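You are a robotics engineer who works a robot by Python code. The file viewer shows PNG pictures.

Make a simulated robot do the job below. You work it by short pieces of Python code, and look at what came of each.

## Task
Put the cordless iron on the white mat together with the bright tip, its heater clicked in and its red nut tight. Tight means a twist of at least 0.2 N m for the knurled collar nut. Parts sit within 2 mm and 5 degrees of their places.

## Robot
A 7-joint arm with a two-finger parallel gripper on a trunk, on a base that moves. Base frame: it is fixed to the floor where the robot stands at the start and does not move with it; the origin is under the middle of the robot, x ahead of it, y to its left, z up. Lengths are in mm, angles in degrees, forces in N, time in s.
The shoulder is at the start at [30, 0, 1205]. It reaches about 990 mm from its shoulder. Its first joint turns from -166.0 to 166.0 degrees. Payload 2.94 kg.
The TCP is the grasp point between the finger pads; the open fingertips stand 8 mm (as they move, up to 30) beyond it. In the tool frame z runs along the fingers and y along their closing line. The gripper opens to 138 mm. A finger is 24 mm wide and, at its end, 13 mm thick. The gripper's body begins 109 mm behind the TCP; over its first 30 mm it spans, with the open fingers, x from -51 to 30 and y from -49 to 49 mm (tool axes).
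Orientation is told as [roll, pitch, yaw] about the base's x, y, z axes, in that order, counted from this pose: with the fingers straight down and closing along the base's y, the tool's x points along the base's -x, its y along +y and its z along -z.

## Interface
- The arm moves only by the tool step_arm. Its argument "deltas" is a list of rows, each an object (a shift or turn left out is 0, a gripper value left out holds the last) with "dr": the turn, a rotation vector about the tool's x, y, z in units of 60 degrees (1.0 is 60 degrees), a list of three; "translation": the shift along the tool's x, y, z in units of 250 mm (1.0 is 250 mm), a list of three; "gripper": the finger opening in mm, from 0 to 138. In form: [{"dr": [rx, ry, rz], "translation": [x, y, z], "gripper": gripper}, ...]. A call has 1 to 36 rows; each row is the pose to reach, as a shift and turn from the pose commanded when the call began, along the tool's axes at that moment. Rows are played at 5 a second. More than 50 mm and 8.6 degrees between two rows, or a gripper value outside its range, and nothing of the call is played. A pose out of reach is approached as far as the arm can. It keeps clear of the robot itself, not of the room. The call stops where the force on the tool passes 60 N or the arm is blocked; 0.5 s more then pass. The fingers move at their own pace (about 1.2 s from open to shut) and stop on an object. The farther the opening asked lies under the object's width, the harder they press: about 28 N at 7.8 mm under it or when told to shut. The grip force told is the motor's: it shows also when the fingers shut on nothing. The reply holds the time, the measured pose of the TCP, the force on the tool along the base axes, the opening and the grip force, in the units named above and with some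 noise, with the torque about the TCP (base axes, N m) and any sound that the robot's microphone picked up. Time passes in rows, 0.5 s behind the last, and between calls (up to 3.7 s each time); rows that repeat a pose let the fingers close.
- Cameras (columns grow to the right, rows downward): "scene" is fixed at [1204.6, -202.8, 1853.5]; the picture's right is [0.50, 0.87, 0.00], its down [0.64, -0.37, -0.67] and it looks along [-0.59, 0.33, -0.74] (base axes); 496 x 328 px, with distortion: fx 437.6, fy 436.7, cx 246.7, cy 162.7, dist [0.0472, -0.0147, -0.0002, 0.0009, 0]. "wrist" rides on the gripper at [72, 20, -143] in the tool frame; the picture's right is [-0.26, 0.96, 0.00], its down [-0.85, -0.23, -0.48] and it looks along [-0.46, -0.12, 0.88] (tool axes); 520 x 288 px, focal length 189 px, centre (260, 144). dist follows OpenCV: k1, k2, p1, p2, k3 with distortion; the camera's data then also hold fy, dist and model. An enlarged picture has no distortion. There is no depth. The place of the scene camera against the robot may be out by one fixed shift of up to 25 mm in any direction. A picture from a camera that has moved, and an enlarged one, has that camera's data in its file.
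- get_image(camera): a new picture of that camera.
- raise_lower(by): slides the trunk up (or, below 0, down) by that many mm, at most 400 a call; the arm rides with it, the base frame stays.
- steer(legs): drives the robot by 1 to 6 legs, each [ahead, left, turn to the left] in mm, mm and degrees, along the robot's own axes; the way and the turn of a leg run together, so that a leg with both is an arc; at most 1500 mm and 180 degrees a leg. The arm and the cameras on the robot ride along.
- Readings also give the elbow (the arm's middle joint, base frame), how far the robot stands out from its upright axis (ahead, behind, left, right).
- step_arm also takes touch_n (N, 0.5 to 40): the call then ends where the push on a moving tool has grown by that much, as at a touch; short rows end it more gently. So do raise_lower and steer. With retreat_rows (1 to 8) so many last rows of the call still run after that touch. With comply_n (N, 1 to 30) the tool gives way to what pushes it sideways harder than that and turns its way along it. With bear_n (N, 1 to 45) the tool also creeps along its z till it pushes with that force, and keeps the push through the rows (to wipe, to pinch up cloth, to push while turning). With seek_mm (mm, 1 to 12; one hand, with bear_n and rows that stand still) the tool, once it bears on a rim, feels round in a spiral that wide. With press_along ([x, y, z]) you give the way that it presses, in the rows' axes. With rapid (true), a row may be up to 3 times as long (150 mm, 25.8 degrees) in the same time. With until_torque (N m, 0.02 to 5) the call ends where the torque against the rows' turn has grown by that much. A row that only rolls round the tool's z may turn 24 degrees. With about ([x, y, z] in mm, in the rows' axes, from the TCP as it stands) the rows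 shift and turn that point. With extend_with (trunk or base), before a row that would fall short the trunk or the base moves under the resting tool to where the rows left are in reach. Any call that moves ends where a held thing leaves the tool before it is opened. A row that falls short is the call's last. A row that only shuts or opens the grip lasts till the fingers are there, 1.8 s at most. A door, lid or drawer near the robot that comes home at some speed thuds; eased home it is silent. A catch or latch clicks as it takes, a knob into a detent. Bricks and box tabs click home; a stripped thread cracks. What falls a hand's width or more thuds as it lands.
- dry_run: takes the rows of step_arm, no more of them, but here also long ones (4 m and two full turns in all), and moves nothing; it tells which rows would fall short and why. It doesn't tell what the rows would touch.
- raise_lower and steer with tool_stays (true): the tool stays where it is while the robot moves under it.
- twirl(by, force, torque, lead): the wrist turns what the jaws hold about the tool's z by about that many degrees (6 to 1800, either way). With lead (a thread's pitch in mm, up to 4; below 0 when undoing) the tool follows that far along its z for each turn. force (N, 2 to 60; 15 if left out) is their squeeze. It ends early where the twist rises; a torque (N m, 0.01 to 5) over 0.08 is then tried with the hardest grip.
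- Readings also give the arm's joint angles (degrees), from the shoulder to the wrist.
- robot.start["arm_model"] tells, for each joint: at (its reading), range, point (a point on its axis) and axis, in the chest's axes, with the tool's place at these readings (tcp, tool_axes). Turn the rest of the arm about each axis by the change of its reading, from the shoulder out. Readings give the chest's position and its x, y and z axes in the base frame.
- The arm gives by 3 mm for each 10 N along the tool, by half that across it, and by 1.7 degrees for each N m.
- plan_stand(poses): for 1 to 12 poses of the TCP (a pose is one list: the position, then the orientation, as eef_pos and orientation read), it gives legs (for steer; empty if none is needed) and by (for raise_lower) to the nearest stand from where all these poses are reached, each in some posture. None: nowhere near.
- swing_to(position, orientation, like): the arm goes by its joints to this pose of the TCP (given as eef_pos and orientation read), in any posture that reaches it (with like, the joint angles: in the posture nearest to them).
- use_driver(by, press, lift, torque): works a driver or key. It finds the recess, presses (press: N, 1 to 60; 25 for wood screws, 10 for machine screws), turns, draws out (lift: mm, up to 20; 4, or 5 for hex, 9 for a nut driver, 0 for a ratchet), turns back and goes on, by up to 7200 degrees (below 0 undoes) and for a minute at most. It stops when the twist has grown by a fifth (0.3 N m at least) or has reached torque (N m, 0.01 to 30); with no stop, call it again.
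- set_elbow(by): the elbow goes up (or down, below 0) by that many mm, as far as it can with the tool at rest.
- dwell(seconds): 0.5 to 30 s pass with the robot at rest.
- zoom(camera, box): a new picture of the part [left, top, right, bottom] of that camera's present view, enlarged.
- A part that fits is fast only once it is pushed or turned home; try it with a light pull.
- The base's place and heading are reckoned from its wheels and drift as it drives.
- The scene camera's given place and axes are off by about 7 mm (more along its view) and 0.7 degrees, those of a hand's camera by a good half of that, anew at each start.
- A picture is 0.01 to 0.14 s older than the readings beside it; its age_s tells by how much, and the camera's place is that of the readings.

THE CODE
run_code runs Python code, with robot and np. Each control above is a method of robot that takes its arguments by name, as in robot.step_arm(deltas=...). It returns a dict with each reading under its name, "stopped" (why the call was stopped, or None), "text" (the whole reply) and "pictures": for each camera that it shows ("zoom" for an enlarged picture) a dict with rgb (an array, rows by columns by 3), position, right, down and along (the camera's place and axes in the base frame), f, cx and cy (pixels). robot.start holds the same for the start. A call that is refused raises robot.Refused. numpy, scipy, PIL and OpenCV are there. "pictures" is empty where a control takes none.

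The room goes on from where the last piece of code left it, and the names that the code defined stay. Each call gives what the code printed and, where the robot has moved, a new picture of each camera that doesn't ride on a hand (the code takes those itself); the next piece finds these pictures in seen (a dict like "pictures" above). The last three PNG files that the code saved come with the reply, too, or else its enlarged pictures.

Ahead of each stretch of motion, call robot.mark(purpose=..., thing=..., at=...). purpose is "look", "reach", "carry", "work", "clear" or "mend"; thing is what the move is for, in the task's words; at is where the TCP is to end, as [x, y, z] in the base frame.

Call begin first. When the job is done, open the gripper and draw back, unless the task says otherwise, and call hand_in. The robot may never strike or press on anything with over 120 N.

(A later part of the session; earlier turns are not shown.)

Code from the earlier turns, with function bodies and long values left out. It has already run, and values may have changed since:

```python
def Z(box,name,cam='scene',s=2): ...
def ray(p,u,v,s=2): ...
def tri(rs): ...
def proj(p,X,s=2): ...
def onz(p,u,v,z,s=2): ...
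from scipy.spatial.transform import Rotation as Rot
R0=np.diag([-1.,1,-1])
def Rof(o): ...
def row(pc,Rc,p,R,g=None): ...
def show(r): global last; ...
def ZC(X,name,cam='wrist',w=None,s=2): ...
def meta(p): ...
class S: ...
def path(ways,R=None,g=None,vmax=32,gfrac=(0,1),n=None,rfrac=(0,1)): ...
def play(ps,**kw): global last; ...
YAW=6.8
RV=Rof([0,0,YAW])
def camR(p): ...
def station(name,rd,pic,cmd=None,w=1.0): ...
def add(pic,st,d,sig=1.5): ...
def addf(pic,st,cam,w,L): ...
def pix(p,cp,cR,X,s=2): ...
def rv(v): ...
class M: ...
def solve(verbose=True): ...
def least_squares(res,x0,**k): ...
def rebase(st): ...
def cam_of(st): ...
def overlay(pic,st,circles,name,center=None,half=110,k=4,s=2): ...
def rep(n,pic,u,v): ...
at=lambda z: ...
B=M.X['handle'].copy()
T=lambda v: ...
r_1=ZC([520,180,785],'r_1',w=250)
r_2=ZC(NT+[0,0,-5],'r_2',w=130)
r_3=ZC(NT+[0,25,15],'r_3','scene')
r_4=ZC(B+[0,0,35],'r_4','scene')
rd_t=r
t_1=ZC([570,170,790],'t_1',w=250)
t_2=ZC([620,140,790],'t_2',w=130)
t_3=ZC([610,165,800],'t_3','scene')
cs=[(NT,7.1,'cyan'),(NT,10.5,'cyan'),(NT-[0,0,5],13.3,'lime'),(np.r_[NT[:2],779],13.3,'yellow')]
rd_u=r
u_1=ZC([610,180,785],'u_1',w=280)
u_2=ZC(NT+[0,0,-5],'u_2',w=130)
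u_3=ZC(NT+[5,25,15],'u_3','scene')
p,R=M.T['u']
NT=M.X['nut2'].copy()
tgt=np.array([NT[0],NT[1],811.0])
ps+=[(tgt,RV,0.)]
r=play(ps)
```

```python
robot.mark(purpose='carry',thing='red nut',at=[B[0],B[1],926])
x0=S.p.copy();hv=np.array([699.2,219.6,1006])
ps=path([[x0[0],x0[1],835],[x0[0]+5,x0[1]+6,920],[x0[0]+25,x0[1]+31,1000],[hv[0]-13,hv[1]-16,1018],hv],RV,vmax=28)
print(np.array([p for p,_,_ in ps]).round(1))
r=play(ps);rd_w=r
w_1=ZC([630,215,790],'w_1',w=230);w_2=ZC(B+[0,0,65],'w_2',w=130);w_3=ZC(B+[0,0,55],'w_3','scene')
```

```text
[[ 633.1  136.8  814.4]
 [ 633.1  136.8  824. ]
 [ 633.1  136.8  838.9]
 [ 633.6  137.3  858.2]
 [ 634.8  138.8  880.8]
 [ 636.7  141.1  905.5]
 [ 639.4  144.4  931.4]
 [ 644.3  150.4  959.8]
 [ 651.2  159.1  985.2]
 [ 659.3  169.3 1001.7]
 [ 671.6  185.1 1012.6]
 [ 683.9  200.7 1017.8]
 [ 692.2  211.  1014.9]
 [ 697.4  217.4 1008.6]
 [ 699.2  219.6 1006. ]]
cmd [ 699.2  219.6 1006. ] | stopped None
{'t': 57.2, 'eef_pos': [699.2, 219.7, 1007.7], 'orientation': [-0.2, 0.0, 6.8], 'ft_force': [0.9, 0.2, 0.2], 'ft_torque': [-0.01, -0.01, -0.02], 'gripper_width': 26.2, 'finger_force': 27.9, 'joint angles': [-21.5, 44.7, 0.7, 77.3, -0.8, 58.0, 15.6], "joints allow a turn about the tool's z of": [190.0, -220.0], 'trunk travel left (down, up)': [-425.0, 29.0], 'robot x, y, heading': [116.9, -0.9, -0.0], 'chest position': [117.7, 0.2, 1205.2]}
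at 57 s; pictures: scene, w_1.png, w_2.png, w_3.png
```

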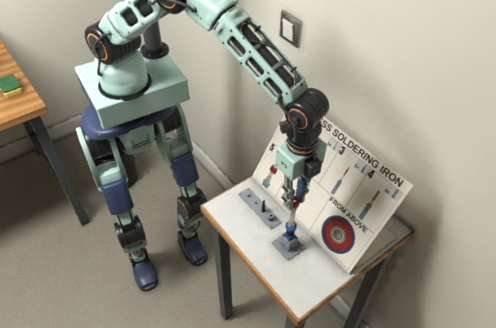

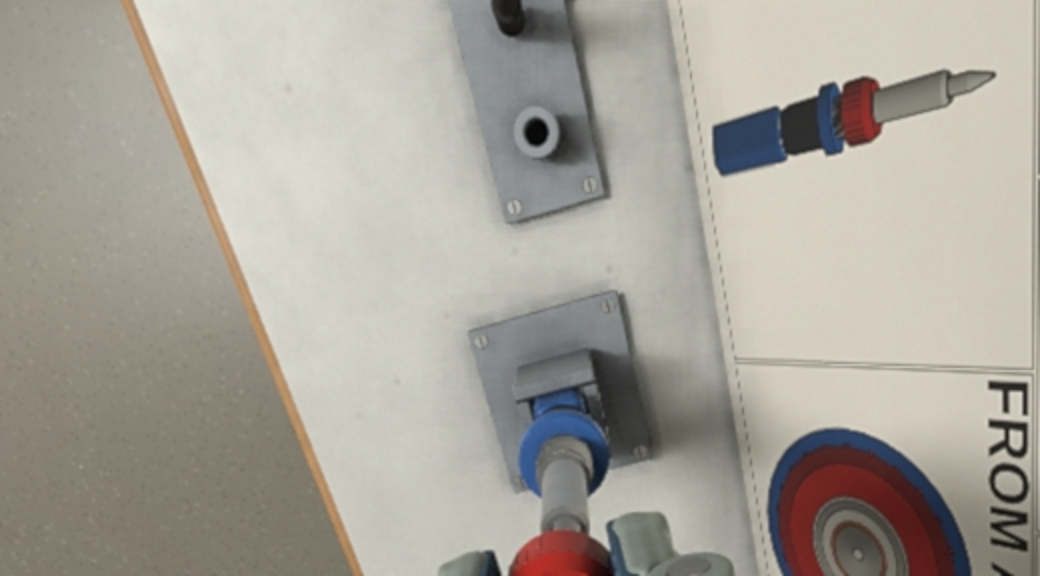

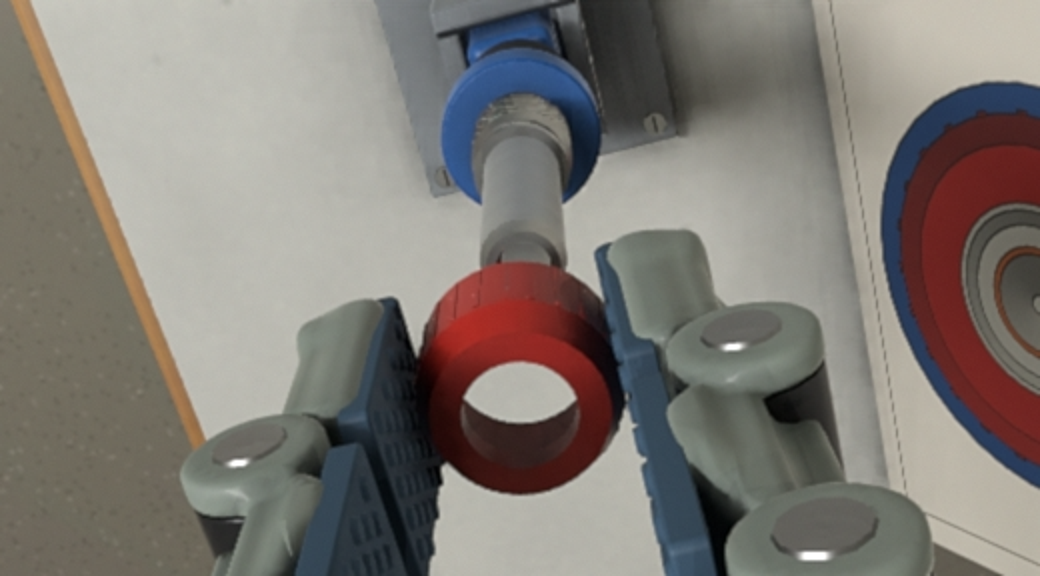

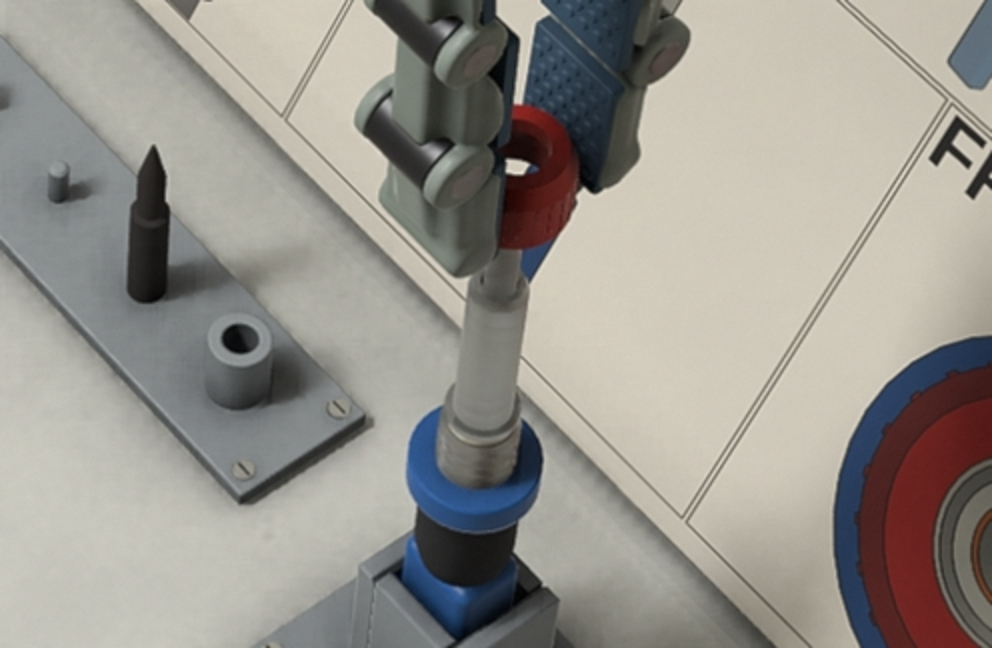

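```python
station('w',rd_w,w_1)
add(w_1,'w',dict(r3=(590,185),r4=(514,207),s1=(480,342),s2=(607,306),s3=(641,452)))
add(w_2,'w',dict(s3=(655,124),s4=(443,179)))
addf(w_3,'w','s',26.2,[('hp',-1,-1,479,57),('hd',-1,-1,466,182),('hd',-1,1,666,56),('tipc',-1,1,595,192)])
addf(w_2,'w','w',26.2,[('hd',1,-1,249,442),('hd',1,1,741,329),('hp',1,1,825,526)])
solve(False);p,R=M.T['w'];print(p,Rot.from_matrix(R@R0.T).as_euler('xyz',degrees=True).round(2))
d=M.mR@np.array([(520/2-w_2['cx'])/w_2['f'],(415/2-w_2['cy'])/w_2['f'],1]);nt=M.mp+d*(14.6-M.mp[2])/d[2];print('nut top in tool',nt)
AX=np.array([699.1,220.2,0]);print('axis in tool',R.T@(AX+[0,0,944.6]-p),M.X['sh'],M.X['rod'],M.X['fl2'])
cs=[(AX+[0,0,944.8],5.4,'cyan'),(AX+[0,0,898.5],8.4,'cyan'),(T(nt),7.1,'lime'),(T(nt+[0,0,17.8]),13,'lime'),(AX+[0,0,879],15,'yellow')]
print(overlay(w_2,'w',cs,'a.png',center=AX+[0,0,950],half=230,k=2),overlay(w_3,None,cs,'b.png',center=AX+[0,0,935],half=220,k=2))
```

```text
w [  72.77   18.45 -142.27] [ 0.03 -0.2   0.05]
[ 698.57816138  219.69829809 1008.0241481 ] [-0.25 -0.05  6.84]
nut top in tool [-0.94470673 -0.18943452 14.6       ]
axis in tool [-0.52523008  0.70782281 63.42215467] [699.06328123 220.26687099 942.21056072] [698.92598234 219.99557365 939.40633994] [698.53695291 220.25574561 896.37941626]
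(146, 24, 4) (138, 44, 4)
at 57 s; pictures: a.png, b.png
```

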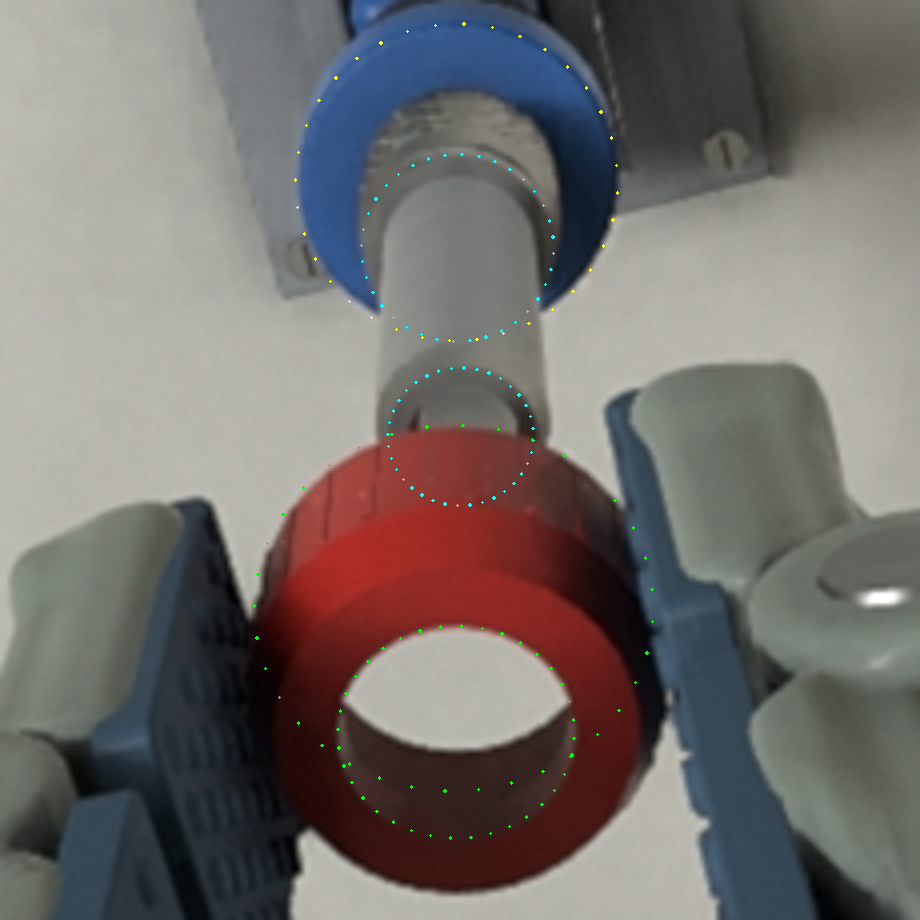

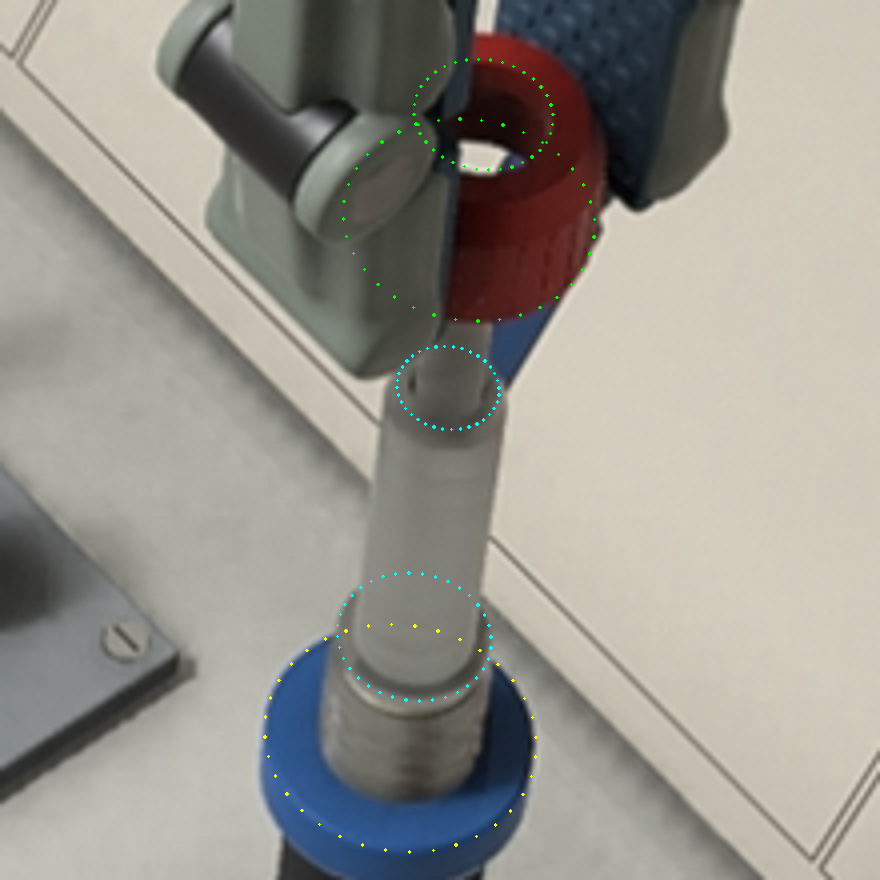

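```python
rebase('w')
RV2=Rof([0.2,0.05,YAW])
nt=np.array([-0.9,-0.15,20]);xy=(AX-Rof([0,0,YAW])@nt)[:2]-[0.4,0];print(xy)
at=lambda z,R=RV2:(np.r_[xy,z],R,None)
x0=S.p.copy()
ps=[(np.r_[x0[:2]+(xy-x0[:2])*0.6,1005],RV2,None)]+[at(z) for z in(1000,995,990,985,980,975,971,967,963,959,955,950,945,940,936,933,930,927.5,925,923,921,919)]
r=play(ps,touch_n=3);print(r['text']);rd_x=r
x_1=ZC([630,215,790],'x_1',w=230);x_2=ZC(B+[0,0,15],'x_2',w=130);x_3=ZC(B+[0,0,15],'x_3','scene')
```

```text
rebase [-0.62  0.1   2.02] [-0.24 -0.08  0.04]
[697.78857045 220.24238125]
cmd [698.  220.  923.1] | stopped stopped in row 22: the force on the tool changed by as much as was asked; the commanded pose now lies on the row's line, as far along as the tool got
{'t': 62.1, 'eef_pos': [698.0, 220.0, 923.1], 'orientation': [-0.1, -0.1, 6.8], 'ft_force': [-0.7, -2.0, 1.0], 'ft_torque': [-0.16, -0.03, 0.02], 'gripper_width': 26.2, 'finger_force': 27.5, 'joint angles': [-21.6, 52.1, 0.6, 78.8, -0.8, 49.0, 15.7], "joints allow a turn about the tool's z of": [190.0, -220.0], 'trunk travel left (down, up)': [-425.0, 29.0], 'robot x, y, heading': [116.9, -0.9, -0.0], 'chest position': [117.7, 0.2, 1205.2], 'stopped in row 22': "the force on the tool changed by as much as was asked; the commanded pose now lies on the row's line, as far along as the tool got"}
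t: 62.1
eef_pos: [698.0, 220.0, 923.1]
orientation: [-0.1, -0.1, 6.8]
ft_force: [-0.7, -2.0, 1.0]
ft_torque: [-0.16, -0.03, 0.02]
gripper_width: 26.2
finger_force: 27.5
joint angles: [-21.6, 52.1, 0.6, 78.8, -0.8, 49.0, 15.7]
elbow: [433.7, 110.5, 1397.1]
joints allow a turn about the tool's z of: [190.0, -220.0]
trunk travel left (down, up): [-425.0, 29.0]
robot x, y, heading: [116.9, -0.9, -0.0]
stands out: [632.0, 283.0, 283.0, 283.0]
chest position: [117.7, 0.2, 1205.2]
chest axes: [[1.0, -0.0008, 0.0], [0.0008, 1.0, 0.0001], [0.0, -0.0001, 1.0]]
stopped in row 22: the force on the tool changed by as much as was asked; the commanded pose now lies on the row's line, as far along as the tool got
at 62 s; pictures: scene, x_1.png, x_2.png, x_3.png
```

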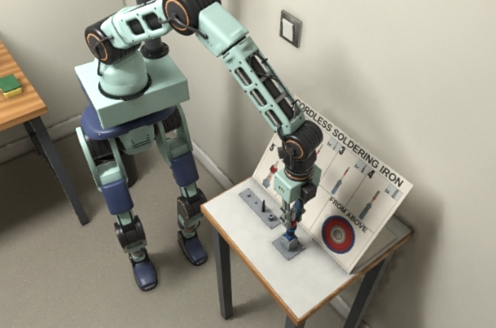

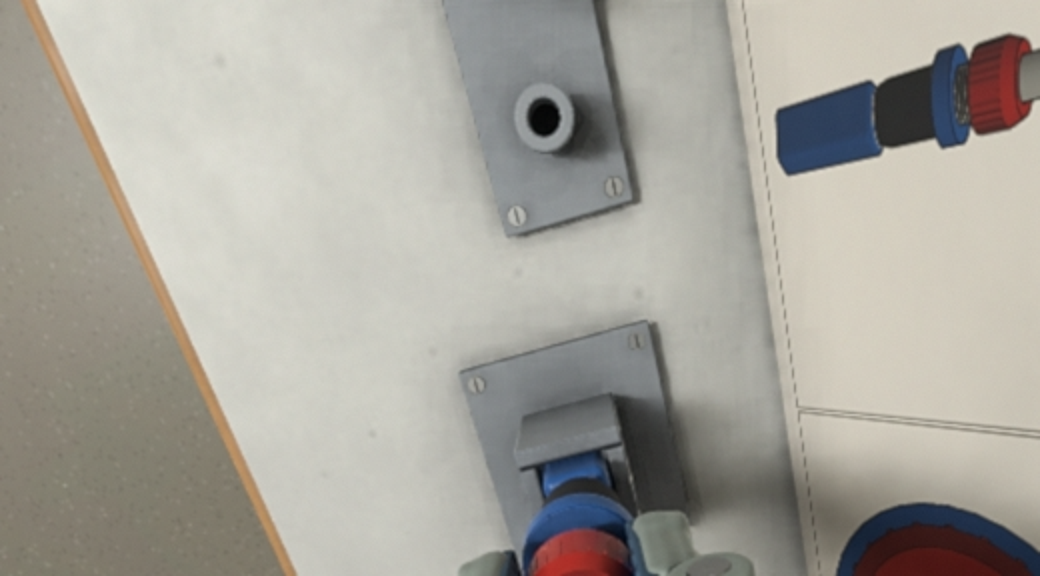

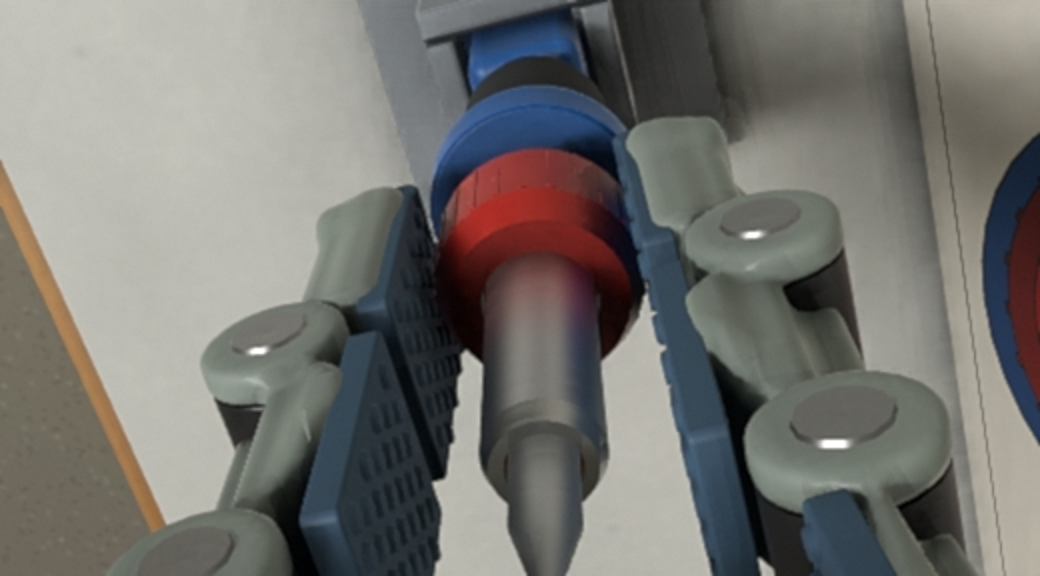

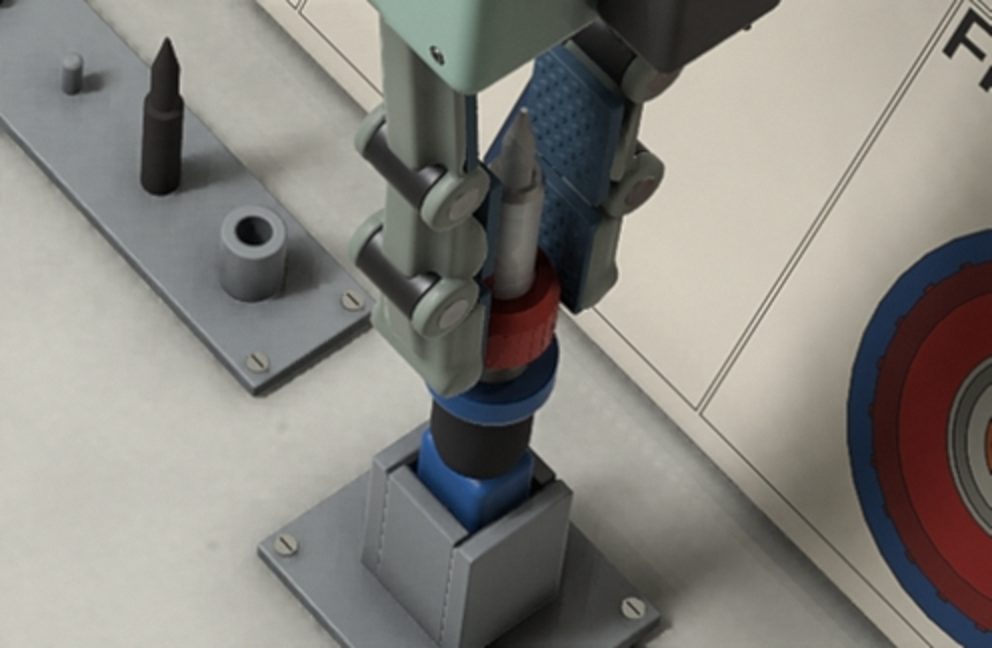

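```python
S.p=np.r_[xy,923.1];S.R=RV2.copy()
robot.mark(purpose='work',thing='red nut',at=[AX[0],AX[1],917])
angs=[6,16,30,46,62,78,94,110,126,142,155,164,168]
rows=[{'dr':[0,0,a/60],'translation':[0,-0.5/250,0]} for a in angs]
try:
    r=robot.step_arm(deltas=rows,about=[-0.9,-0.15,20],bear_n=3,until_torque=0.15)
except robot.Refused as e:
    print('refused',e)
    rows=[{'dr':[0,0,a/60],'translation':[0,-0.5/250,0]} for a in np.arange(8,169,8)]
    r=robot.step_arm(deltas=rows,about=[-0.9,-0.15,20],bear_n=3,until_torque=0.15)
show(r);rd_y=r
y_2=ZC(B+[0,0,15],'y_2',w=130);y_3=ZC(B+[0,0,15],'y_3','scene')
```

```text
t: 65.0
eef_pos: [700.3, 221.6, 923.3]
orientation: [0.3, -0.1, -161.4]
ft_force: [-0.3, -2.1, 1.8]
ft_torque: [-0.21, -0.07, -0.02]
gripper_width: 26.2
finger_force: 27.5
joint angles: [-43.4, 58.3, -35.8, 78.0, 36.8, 55.4, 160.8]
elbow: [394.4, 202.6, 1369.9]
joints allow a turn about the tool's z of: [20.0, -360.0]
trunk travel left (down, up): [-425.0, 29.0]
robot x, y, heading: [116.9, -0.9, -0.0]
stands out: [679.0, 283.0, 284.0, 283.0]
chest position: [117.4, 0.1, 1205.2]
chest axes: [[1.0, -0.0008, 0.0003], [0.0008, 1.0, 0.0002], [-0.0003, -0.0002, 1.0]]
at 65 s; pictures: scene, y_2.png, y_3.png
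```

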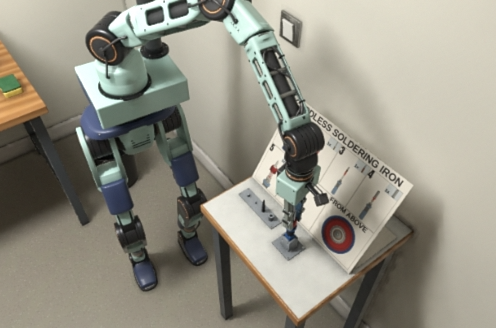

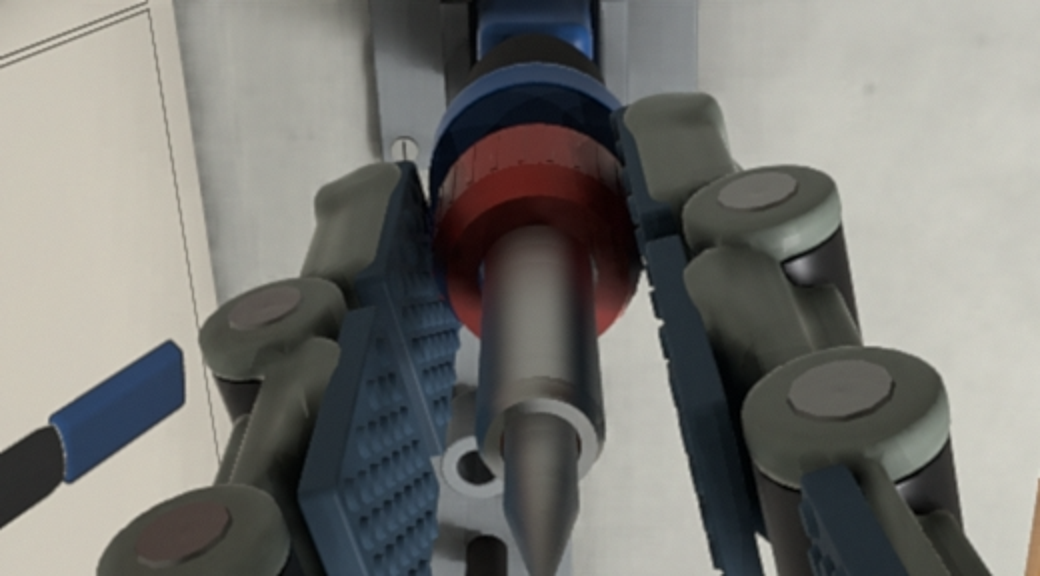

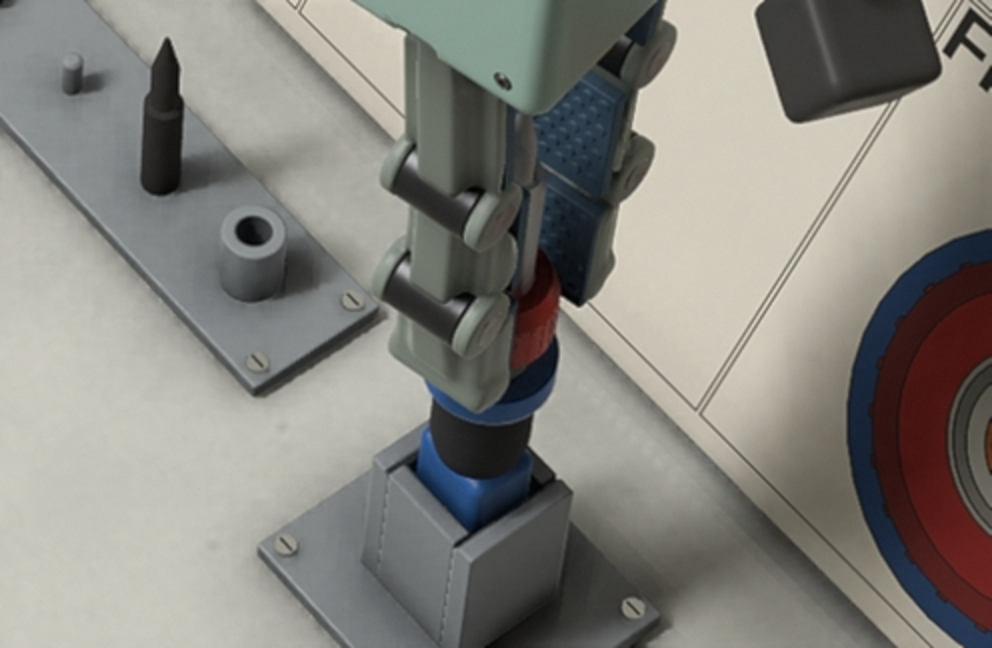

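```python
Rc=RV2@rv([0,0,168])
sh=np.array([-0.9,-0.15,0])+Rc.T@np.array([0,-0.6,0])
angs=[-8,-24,-46,-68,-90,-112,-134,-156,-178,-198,-214,-224,-228]
rows=[{'gripper':35.}]+[{'dr':[0,0,a/60],'translation':(sh/250).tolist(),'gripper':35.} for a in angs]
r=robot.step_arm(deltas=rows);show(r);rd_z=r
z_2=ZC(B+[0,0,15],'z_2',w=150);z_3=ZC(B+[0,0,15],'z_3','scene')
```

```text
t: 68.5
eef_pos: [699.6, 221.4, 920.9]
orientation: [0.0, -0.1, 66.9]
ft_force: [0.0, 0.6, 0.0]
ft_torque: [0.03, -0.01, -0.01]
gripper_width: 34.7
finger_force: 0.1
joint angles: [-12.7, 53.5, 14.9, 78.4, -15.6, 50.0, -35.2]
elbow: [446.6, 76.0, 1389.9]
joints allow a turn about the tool's z of: [250.0, -160.0]
trunk travel left (down, up): [-425.0, 29.0]
robot x, y, heading: [116.9, -0.9, -0.0]
stands out: [636.0, 283.0, 283.0, 283.0]
chest position: [117.7, 0.3, 1205.2]
chest axes: [[1.0, -0.0008, 0.0], [0.0008, 1.0, 0.0], [0.0, 0.0, 1.0]]
at 69 s; pictures: scene, z_2.png, z_3.png
```

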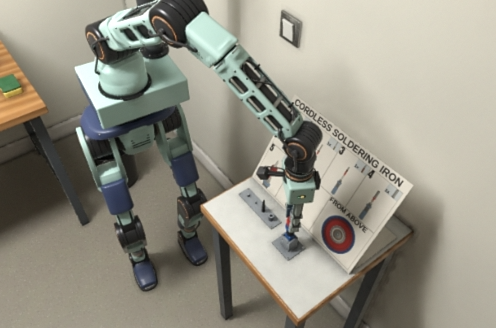

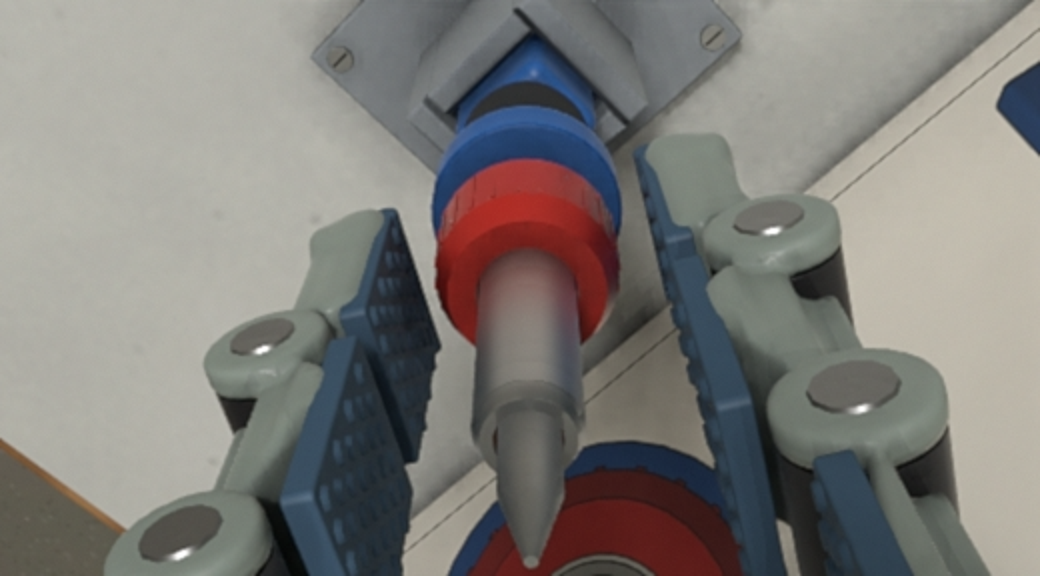

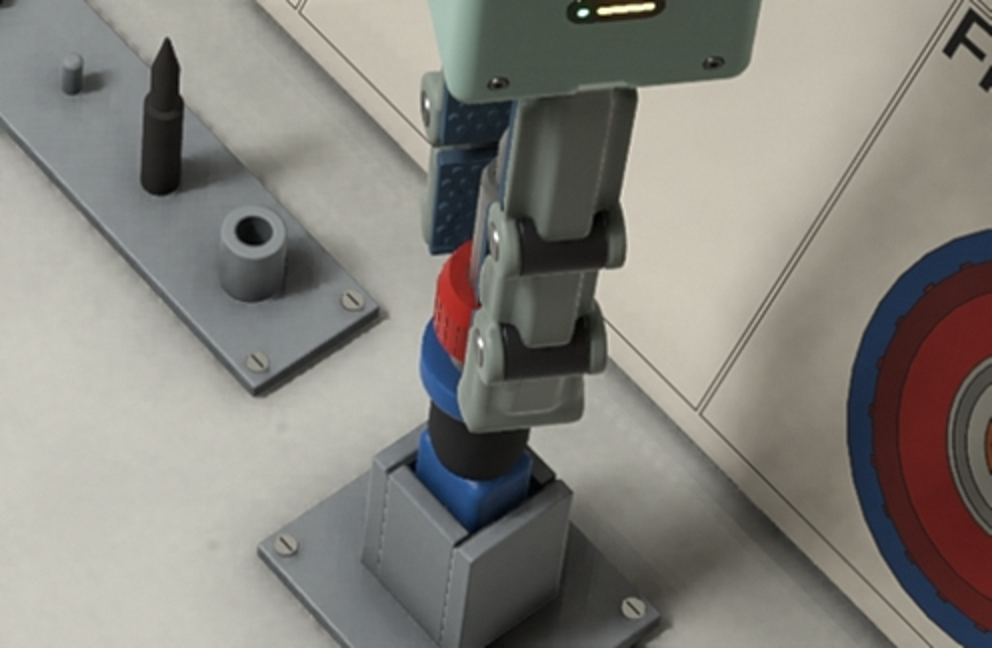

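```python
station('z',rd_z,z_2)
add(z_2,'z',dict(s4=(340,59),s2=(712,38),point=(531,562)))
add(r_4,None,dict(point=(517,162)));add(z_3,None,dict(s1=(285,545),s3=(633,608)))
solve(False);p,R=M.T['z'];print(p,Rot.from_matrix(R@R0.T).as_euler('xyz',degrees=True).round(2),M.X['point'],R.T@(M.X['point']-p),R.T@(AX+[0,0,900]-p))
cs=[(T([0,0,p[2]-907.8]),7.1,'lime'),(T([0,0,p[2]-907.8]),10.7,'lime'),(T([0,0,p[2]-890]),13,'lime'),(T([0,0,p[2]-944.8]),5.4,'cyan'),(T([0,0,p[2]-879]),15,'yellow')]
print(overlay(z_2,'z',cs,'a.png',center=AX+[0,0,915],half=220,k=2))
```

```text
z [  72.35   19.58 -143.83] [ 0.16 -0.16 -0.12]
[699.07745852 221.53412637 921.43440051] [ 2.0e-02 -3.0e-02  6.7e+01] [699.19498764 220.20375697 967.8314726 ] [  1.15312082  -0.61075271 -46.39794487] [ 1.2310603  -0.5500318  21.43352239]
(154, 48, 4)
at 69 s; pictures: a.png
```

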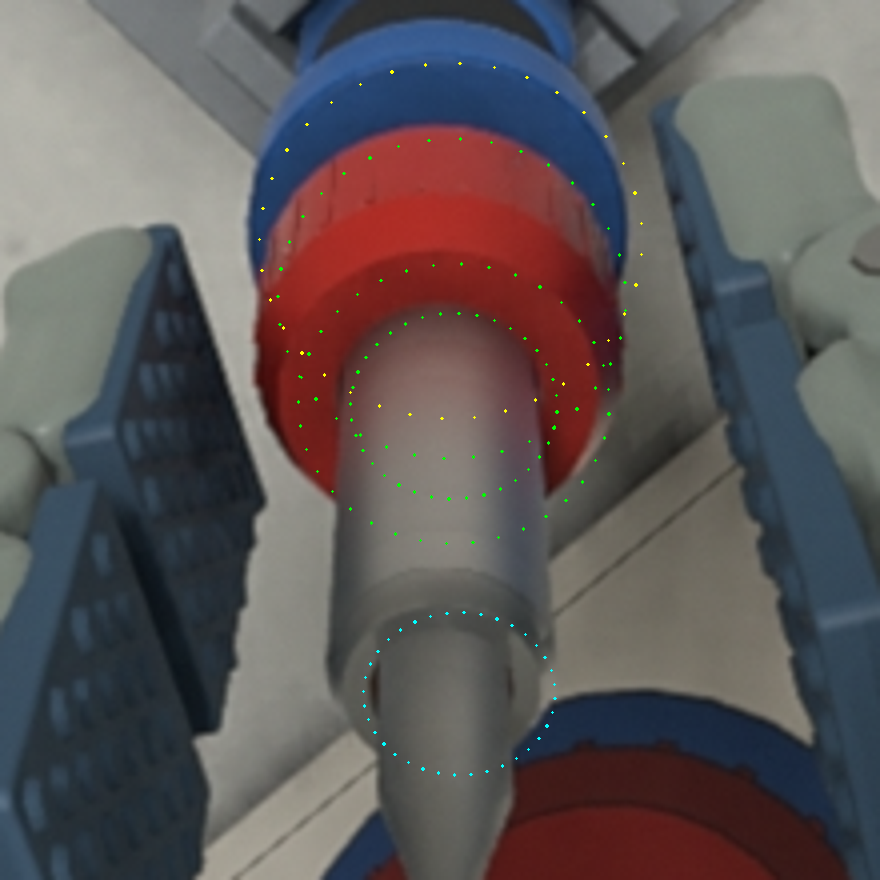

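```python
sh=R.T@np.array([0,-1.6,0])
r=robot.step_arm(deltas=[{'translation':(sh/250).tolist(),'gripper':30.},{'translation':(sh/250).tolist(),'gripper':20.}]);show(r)
r=robot.twirl(by=1800,force=20,torque=0.3,lead=1.5);show(r);rd_aa=r
aa_2=ZC(B+[0,0,15],'aa_2',w=150);aa_3=ZC(B+[0,0,15],'aa_3','scene')
```

```text
t: 69.3
eef_pos: [698.3, 219.5, 920.3]
orientation: [0.0, -0.1, 66.8]
ft_force: [-0.5, -0.7, 0.3]
ft_torque: [0.03, 0.04, -0.04]
gripper_width: 26.3
finger_force: 16.9
joint angles: [-12.6, 53.4, 14.9, 78.6, -15.6, 49.9, -35.2]
elbow: [445.7, 75.3, 1390.1]
joints allow a turn about the tool's z of: [250.0, -160.0]
trunk travel left (down, up): [-425.0, 29.0]
robot x, y, heading: [116.9, -0.9, -0.0]
stands out: [636.0, 283.0, 283.0, 283.0]
chest position: [117.8, 0.2, 1205.2]
chest axes: [[1.0, -0.0008, 0.0], [0.0008, 1.0, 0.0], [0.0, 0.0, 1.0]]
t: 123.0
eef_pos: [698.9, 220.1, 916.7]
orientation: [0.1, 1.0, -88.2]
ft_force: [-0.2, -0.5, 0.7]
mean force: [0.06, 0.15, -0.01]
ft_torque: [-0.02, -0.02, 0.0]
gripper_width: 39.4
finger_force: 0.1
joint angles: [-32.8, 54.1, -18.2, 79.0, 20.4, 49.7, 96.6]
elbow: [417.1, 158.3, 1390.5]
trunk travel left (down, up): [-425.0, 29.0]
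robot x, y, heading: [116.9, -0.9, -0.0]
stands out: [629.0, 283.0, 316.0, 283.0]
chest position: [117.7, 0.2, 1205.2]
chest axes: [[1.0, -0.0008, 0.0], [0.0008, 1.0, 0.0], [0.0, 0.0, 1.0]]
fingers rolled: 907.0
strokes: 7
stopped: the twist at the wrist rose to the torque asked for
at 123 s; pictures: scene, aa_2.png, aa_3.png
```

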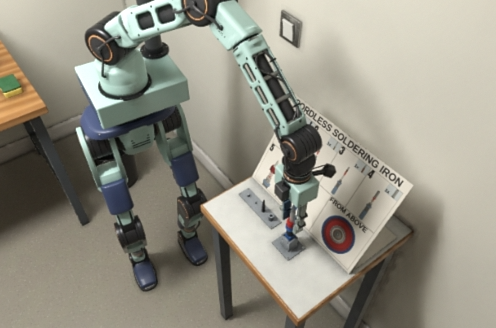

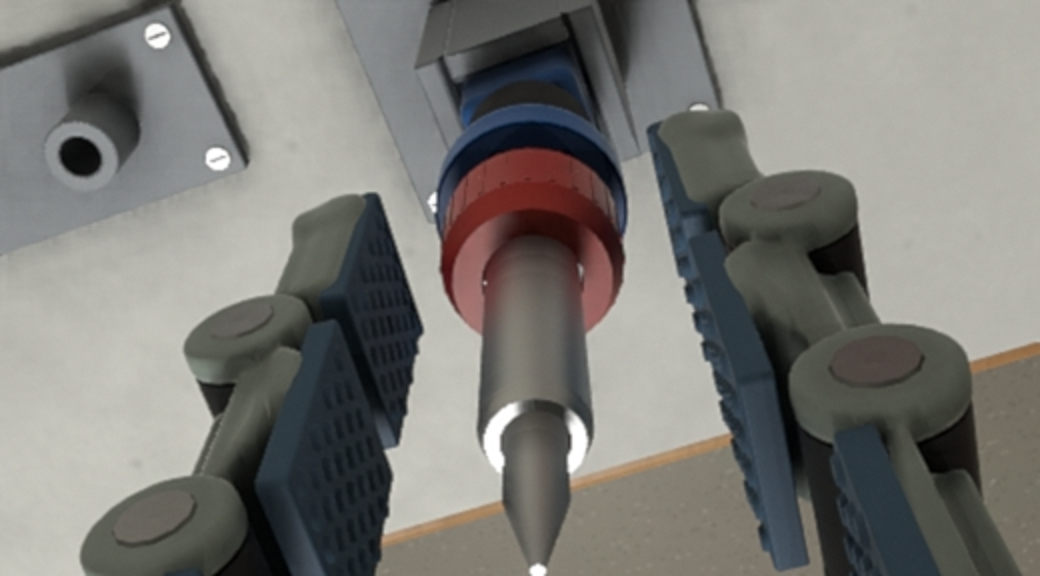

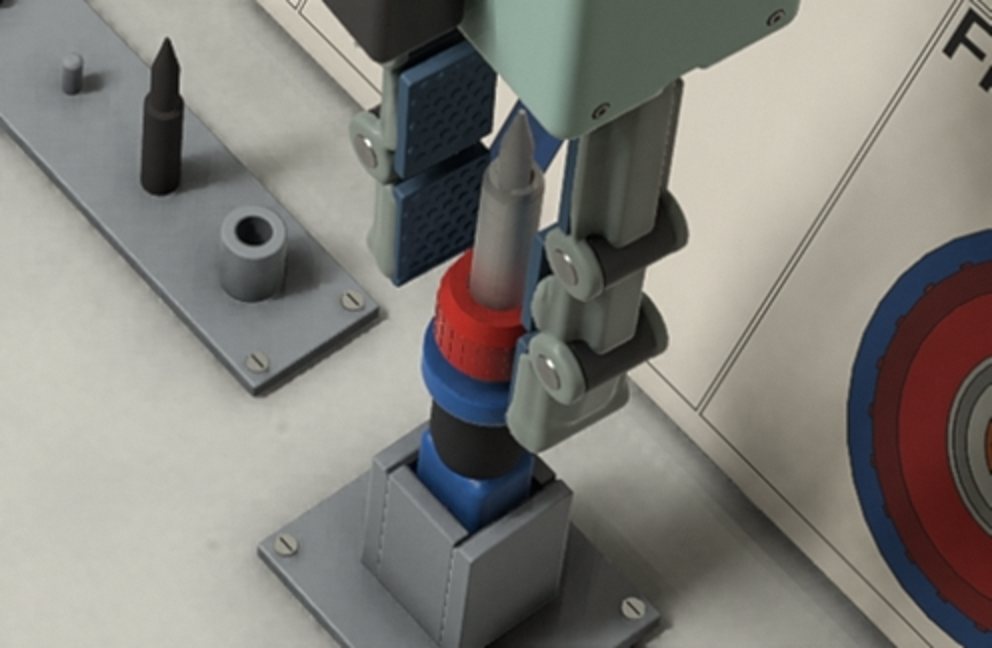

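```python
S.p=np.array(rd_aa['eef_pos'],float);S.R=Rof(rd_aa['orientation']);S.g=39.4
x0=S.p.copy();end=np.array([655,190,1065.])
robot.mark(purpose='clear',thing='cordless iron',at=end.tolist())
r=play(path([[x0[0],x0[1],960],[x0[0],x0[1],1010],end],None,70,vmax=26,gfrac=(0.1,0.8)));rd_ab=r
ab_3=ZC(B+[0,0,15],'ab_3','scene');ab_4=ZC([620,210,830],'ab_4','scene',w=170)
cs=[(AX+[0,0,904],10.7,'lime'),(AX+[0,0,886.2],13,'lime'),(AX+[0,0,944.8],5.4,'cyan'),(AX+[0,0,967.5],0.8,'cyan'),(AX+[0,0,879],15,'yellow')]
print(overlay(ab_3,None,cs,'a.png',center=AX+[0,0,920],half=170,k=3))
```

```text
cmd [ 655.  190. 1065.] | stopped None
{'t': 125.5, 'eef_pos': [654.9, 190.9, 1066.5], 'orientation': [0.1, 1.0, -88.2], 'ft_force': [-0.9, -0.4, -0.3], 'ft_torque': [0.03, -0.01, 0.0], 'gripper_width': 69.7, 'finger_force': 0.0, 'joint angles': [-35.9, 34.2, -22.3, 88.5, 15.5, 59.9, 97.5], "joints allow a turn about the tool's z of": [100.0, -320.0], 'trunk travel left (down, up)': [-425.0, 29.0], 'robot x, y, heading': [116.9, -0.9, -0.0], 'chest position': [117.7, 0.2, 1205.2]}
(167, 35, 6)
at 125 s; pictures: scene, ab_3.png, ab_4.png, a.png
```

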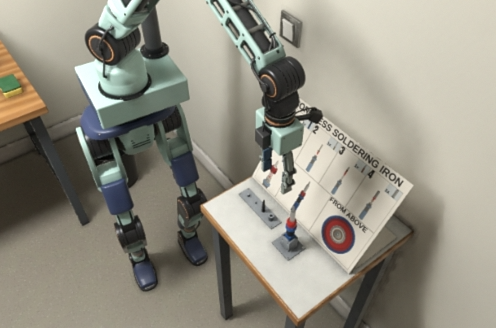

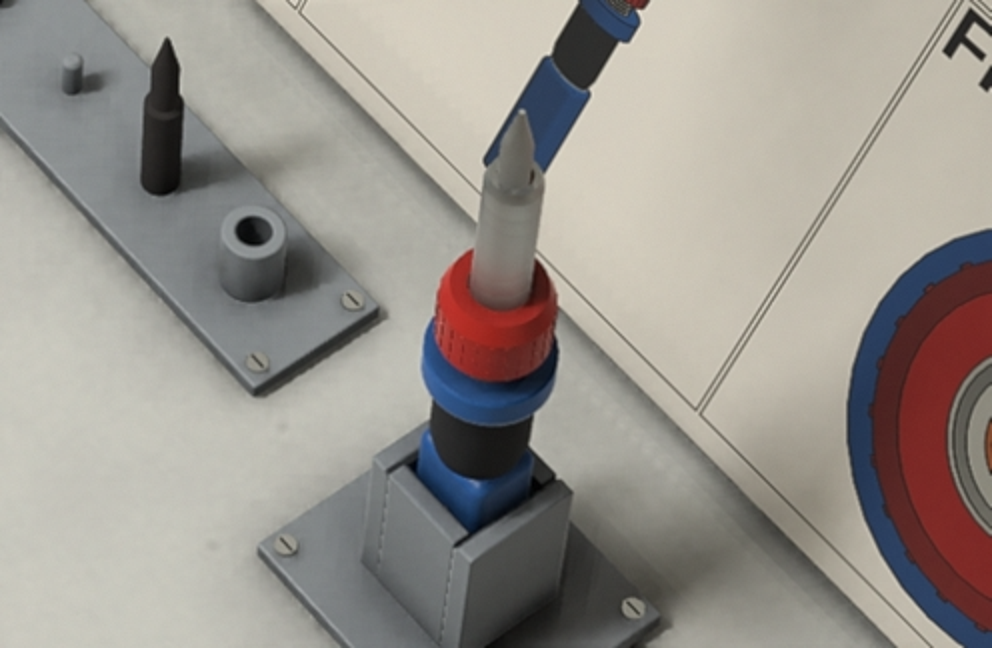

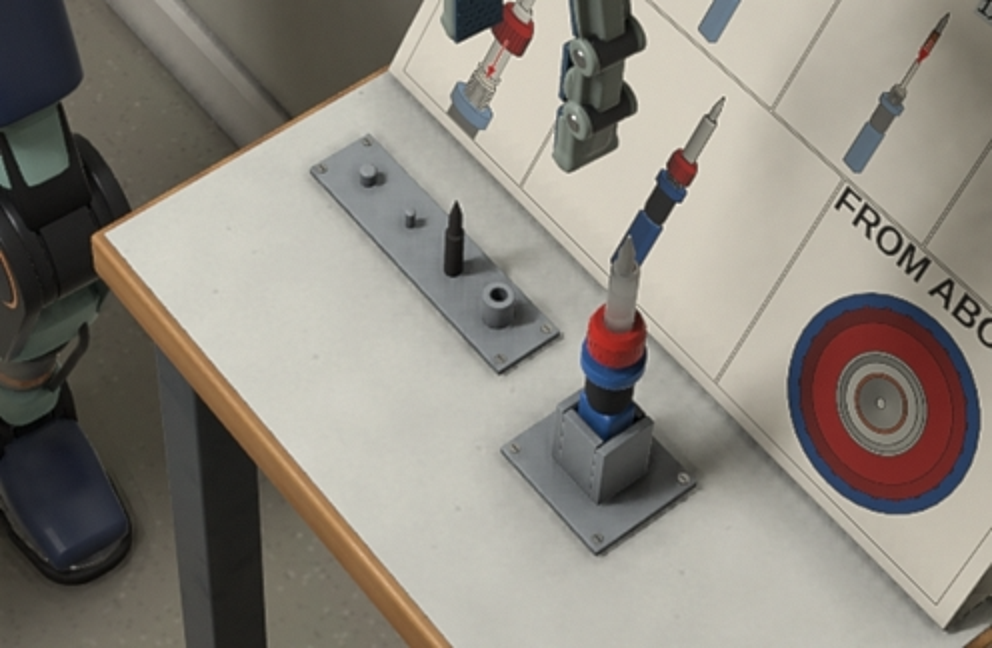

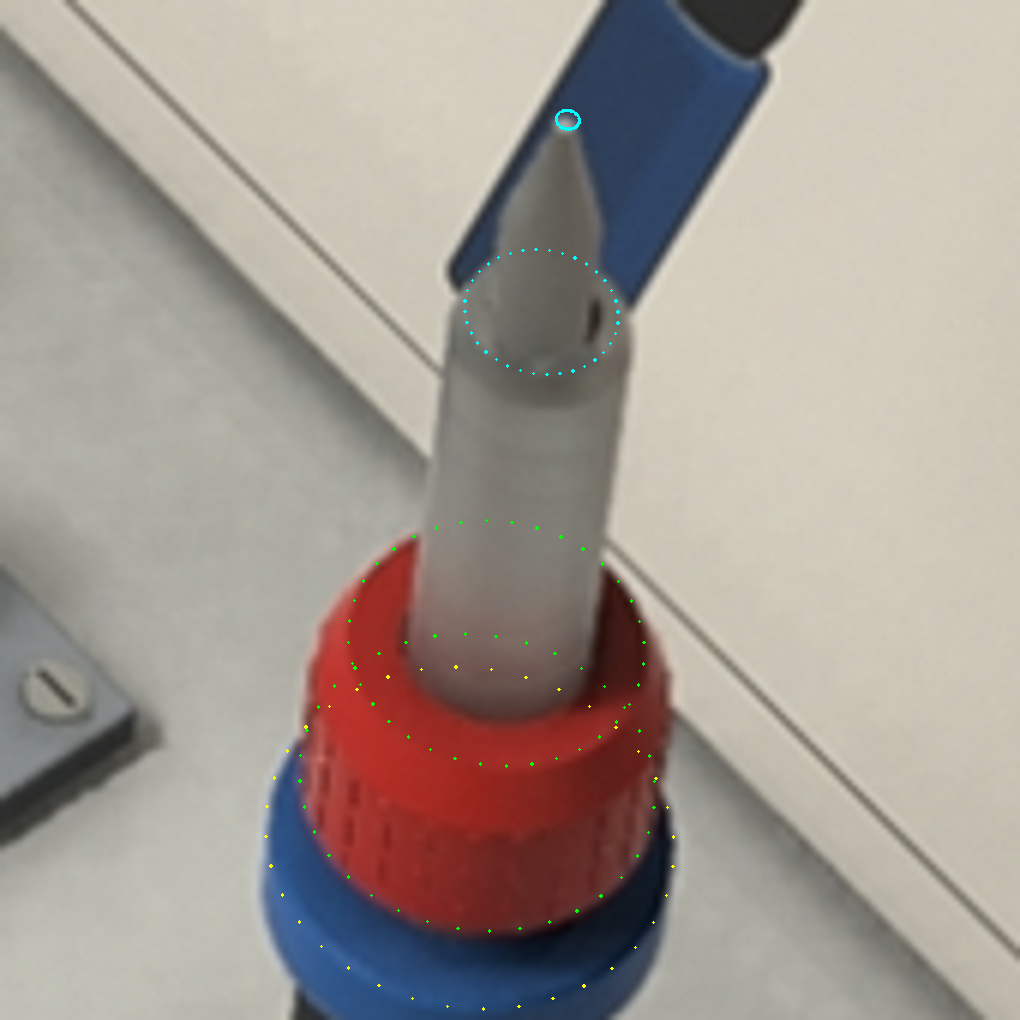

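Request:
hand_in()

```text
Handed in.
```

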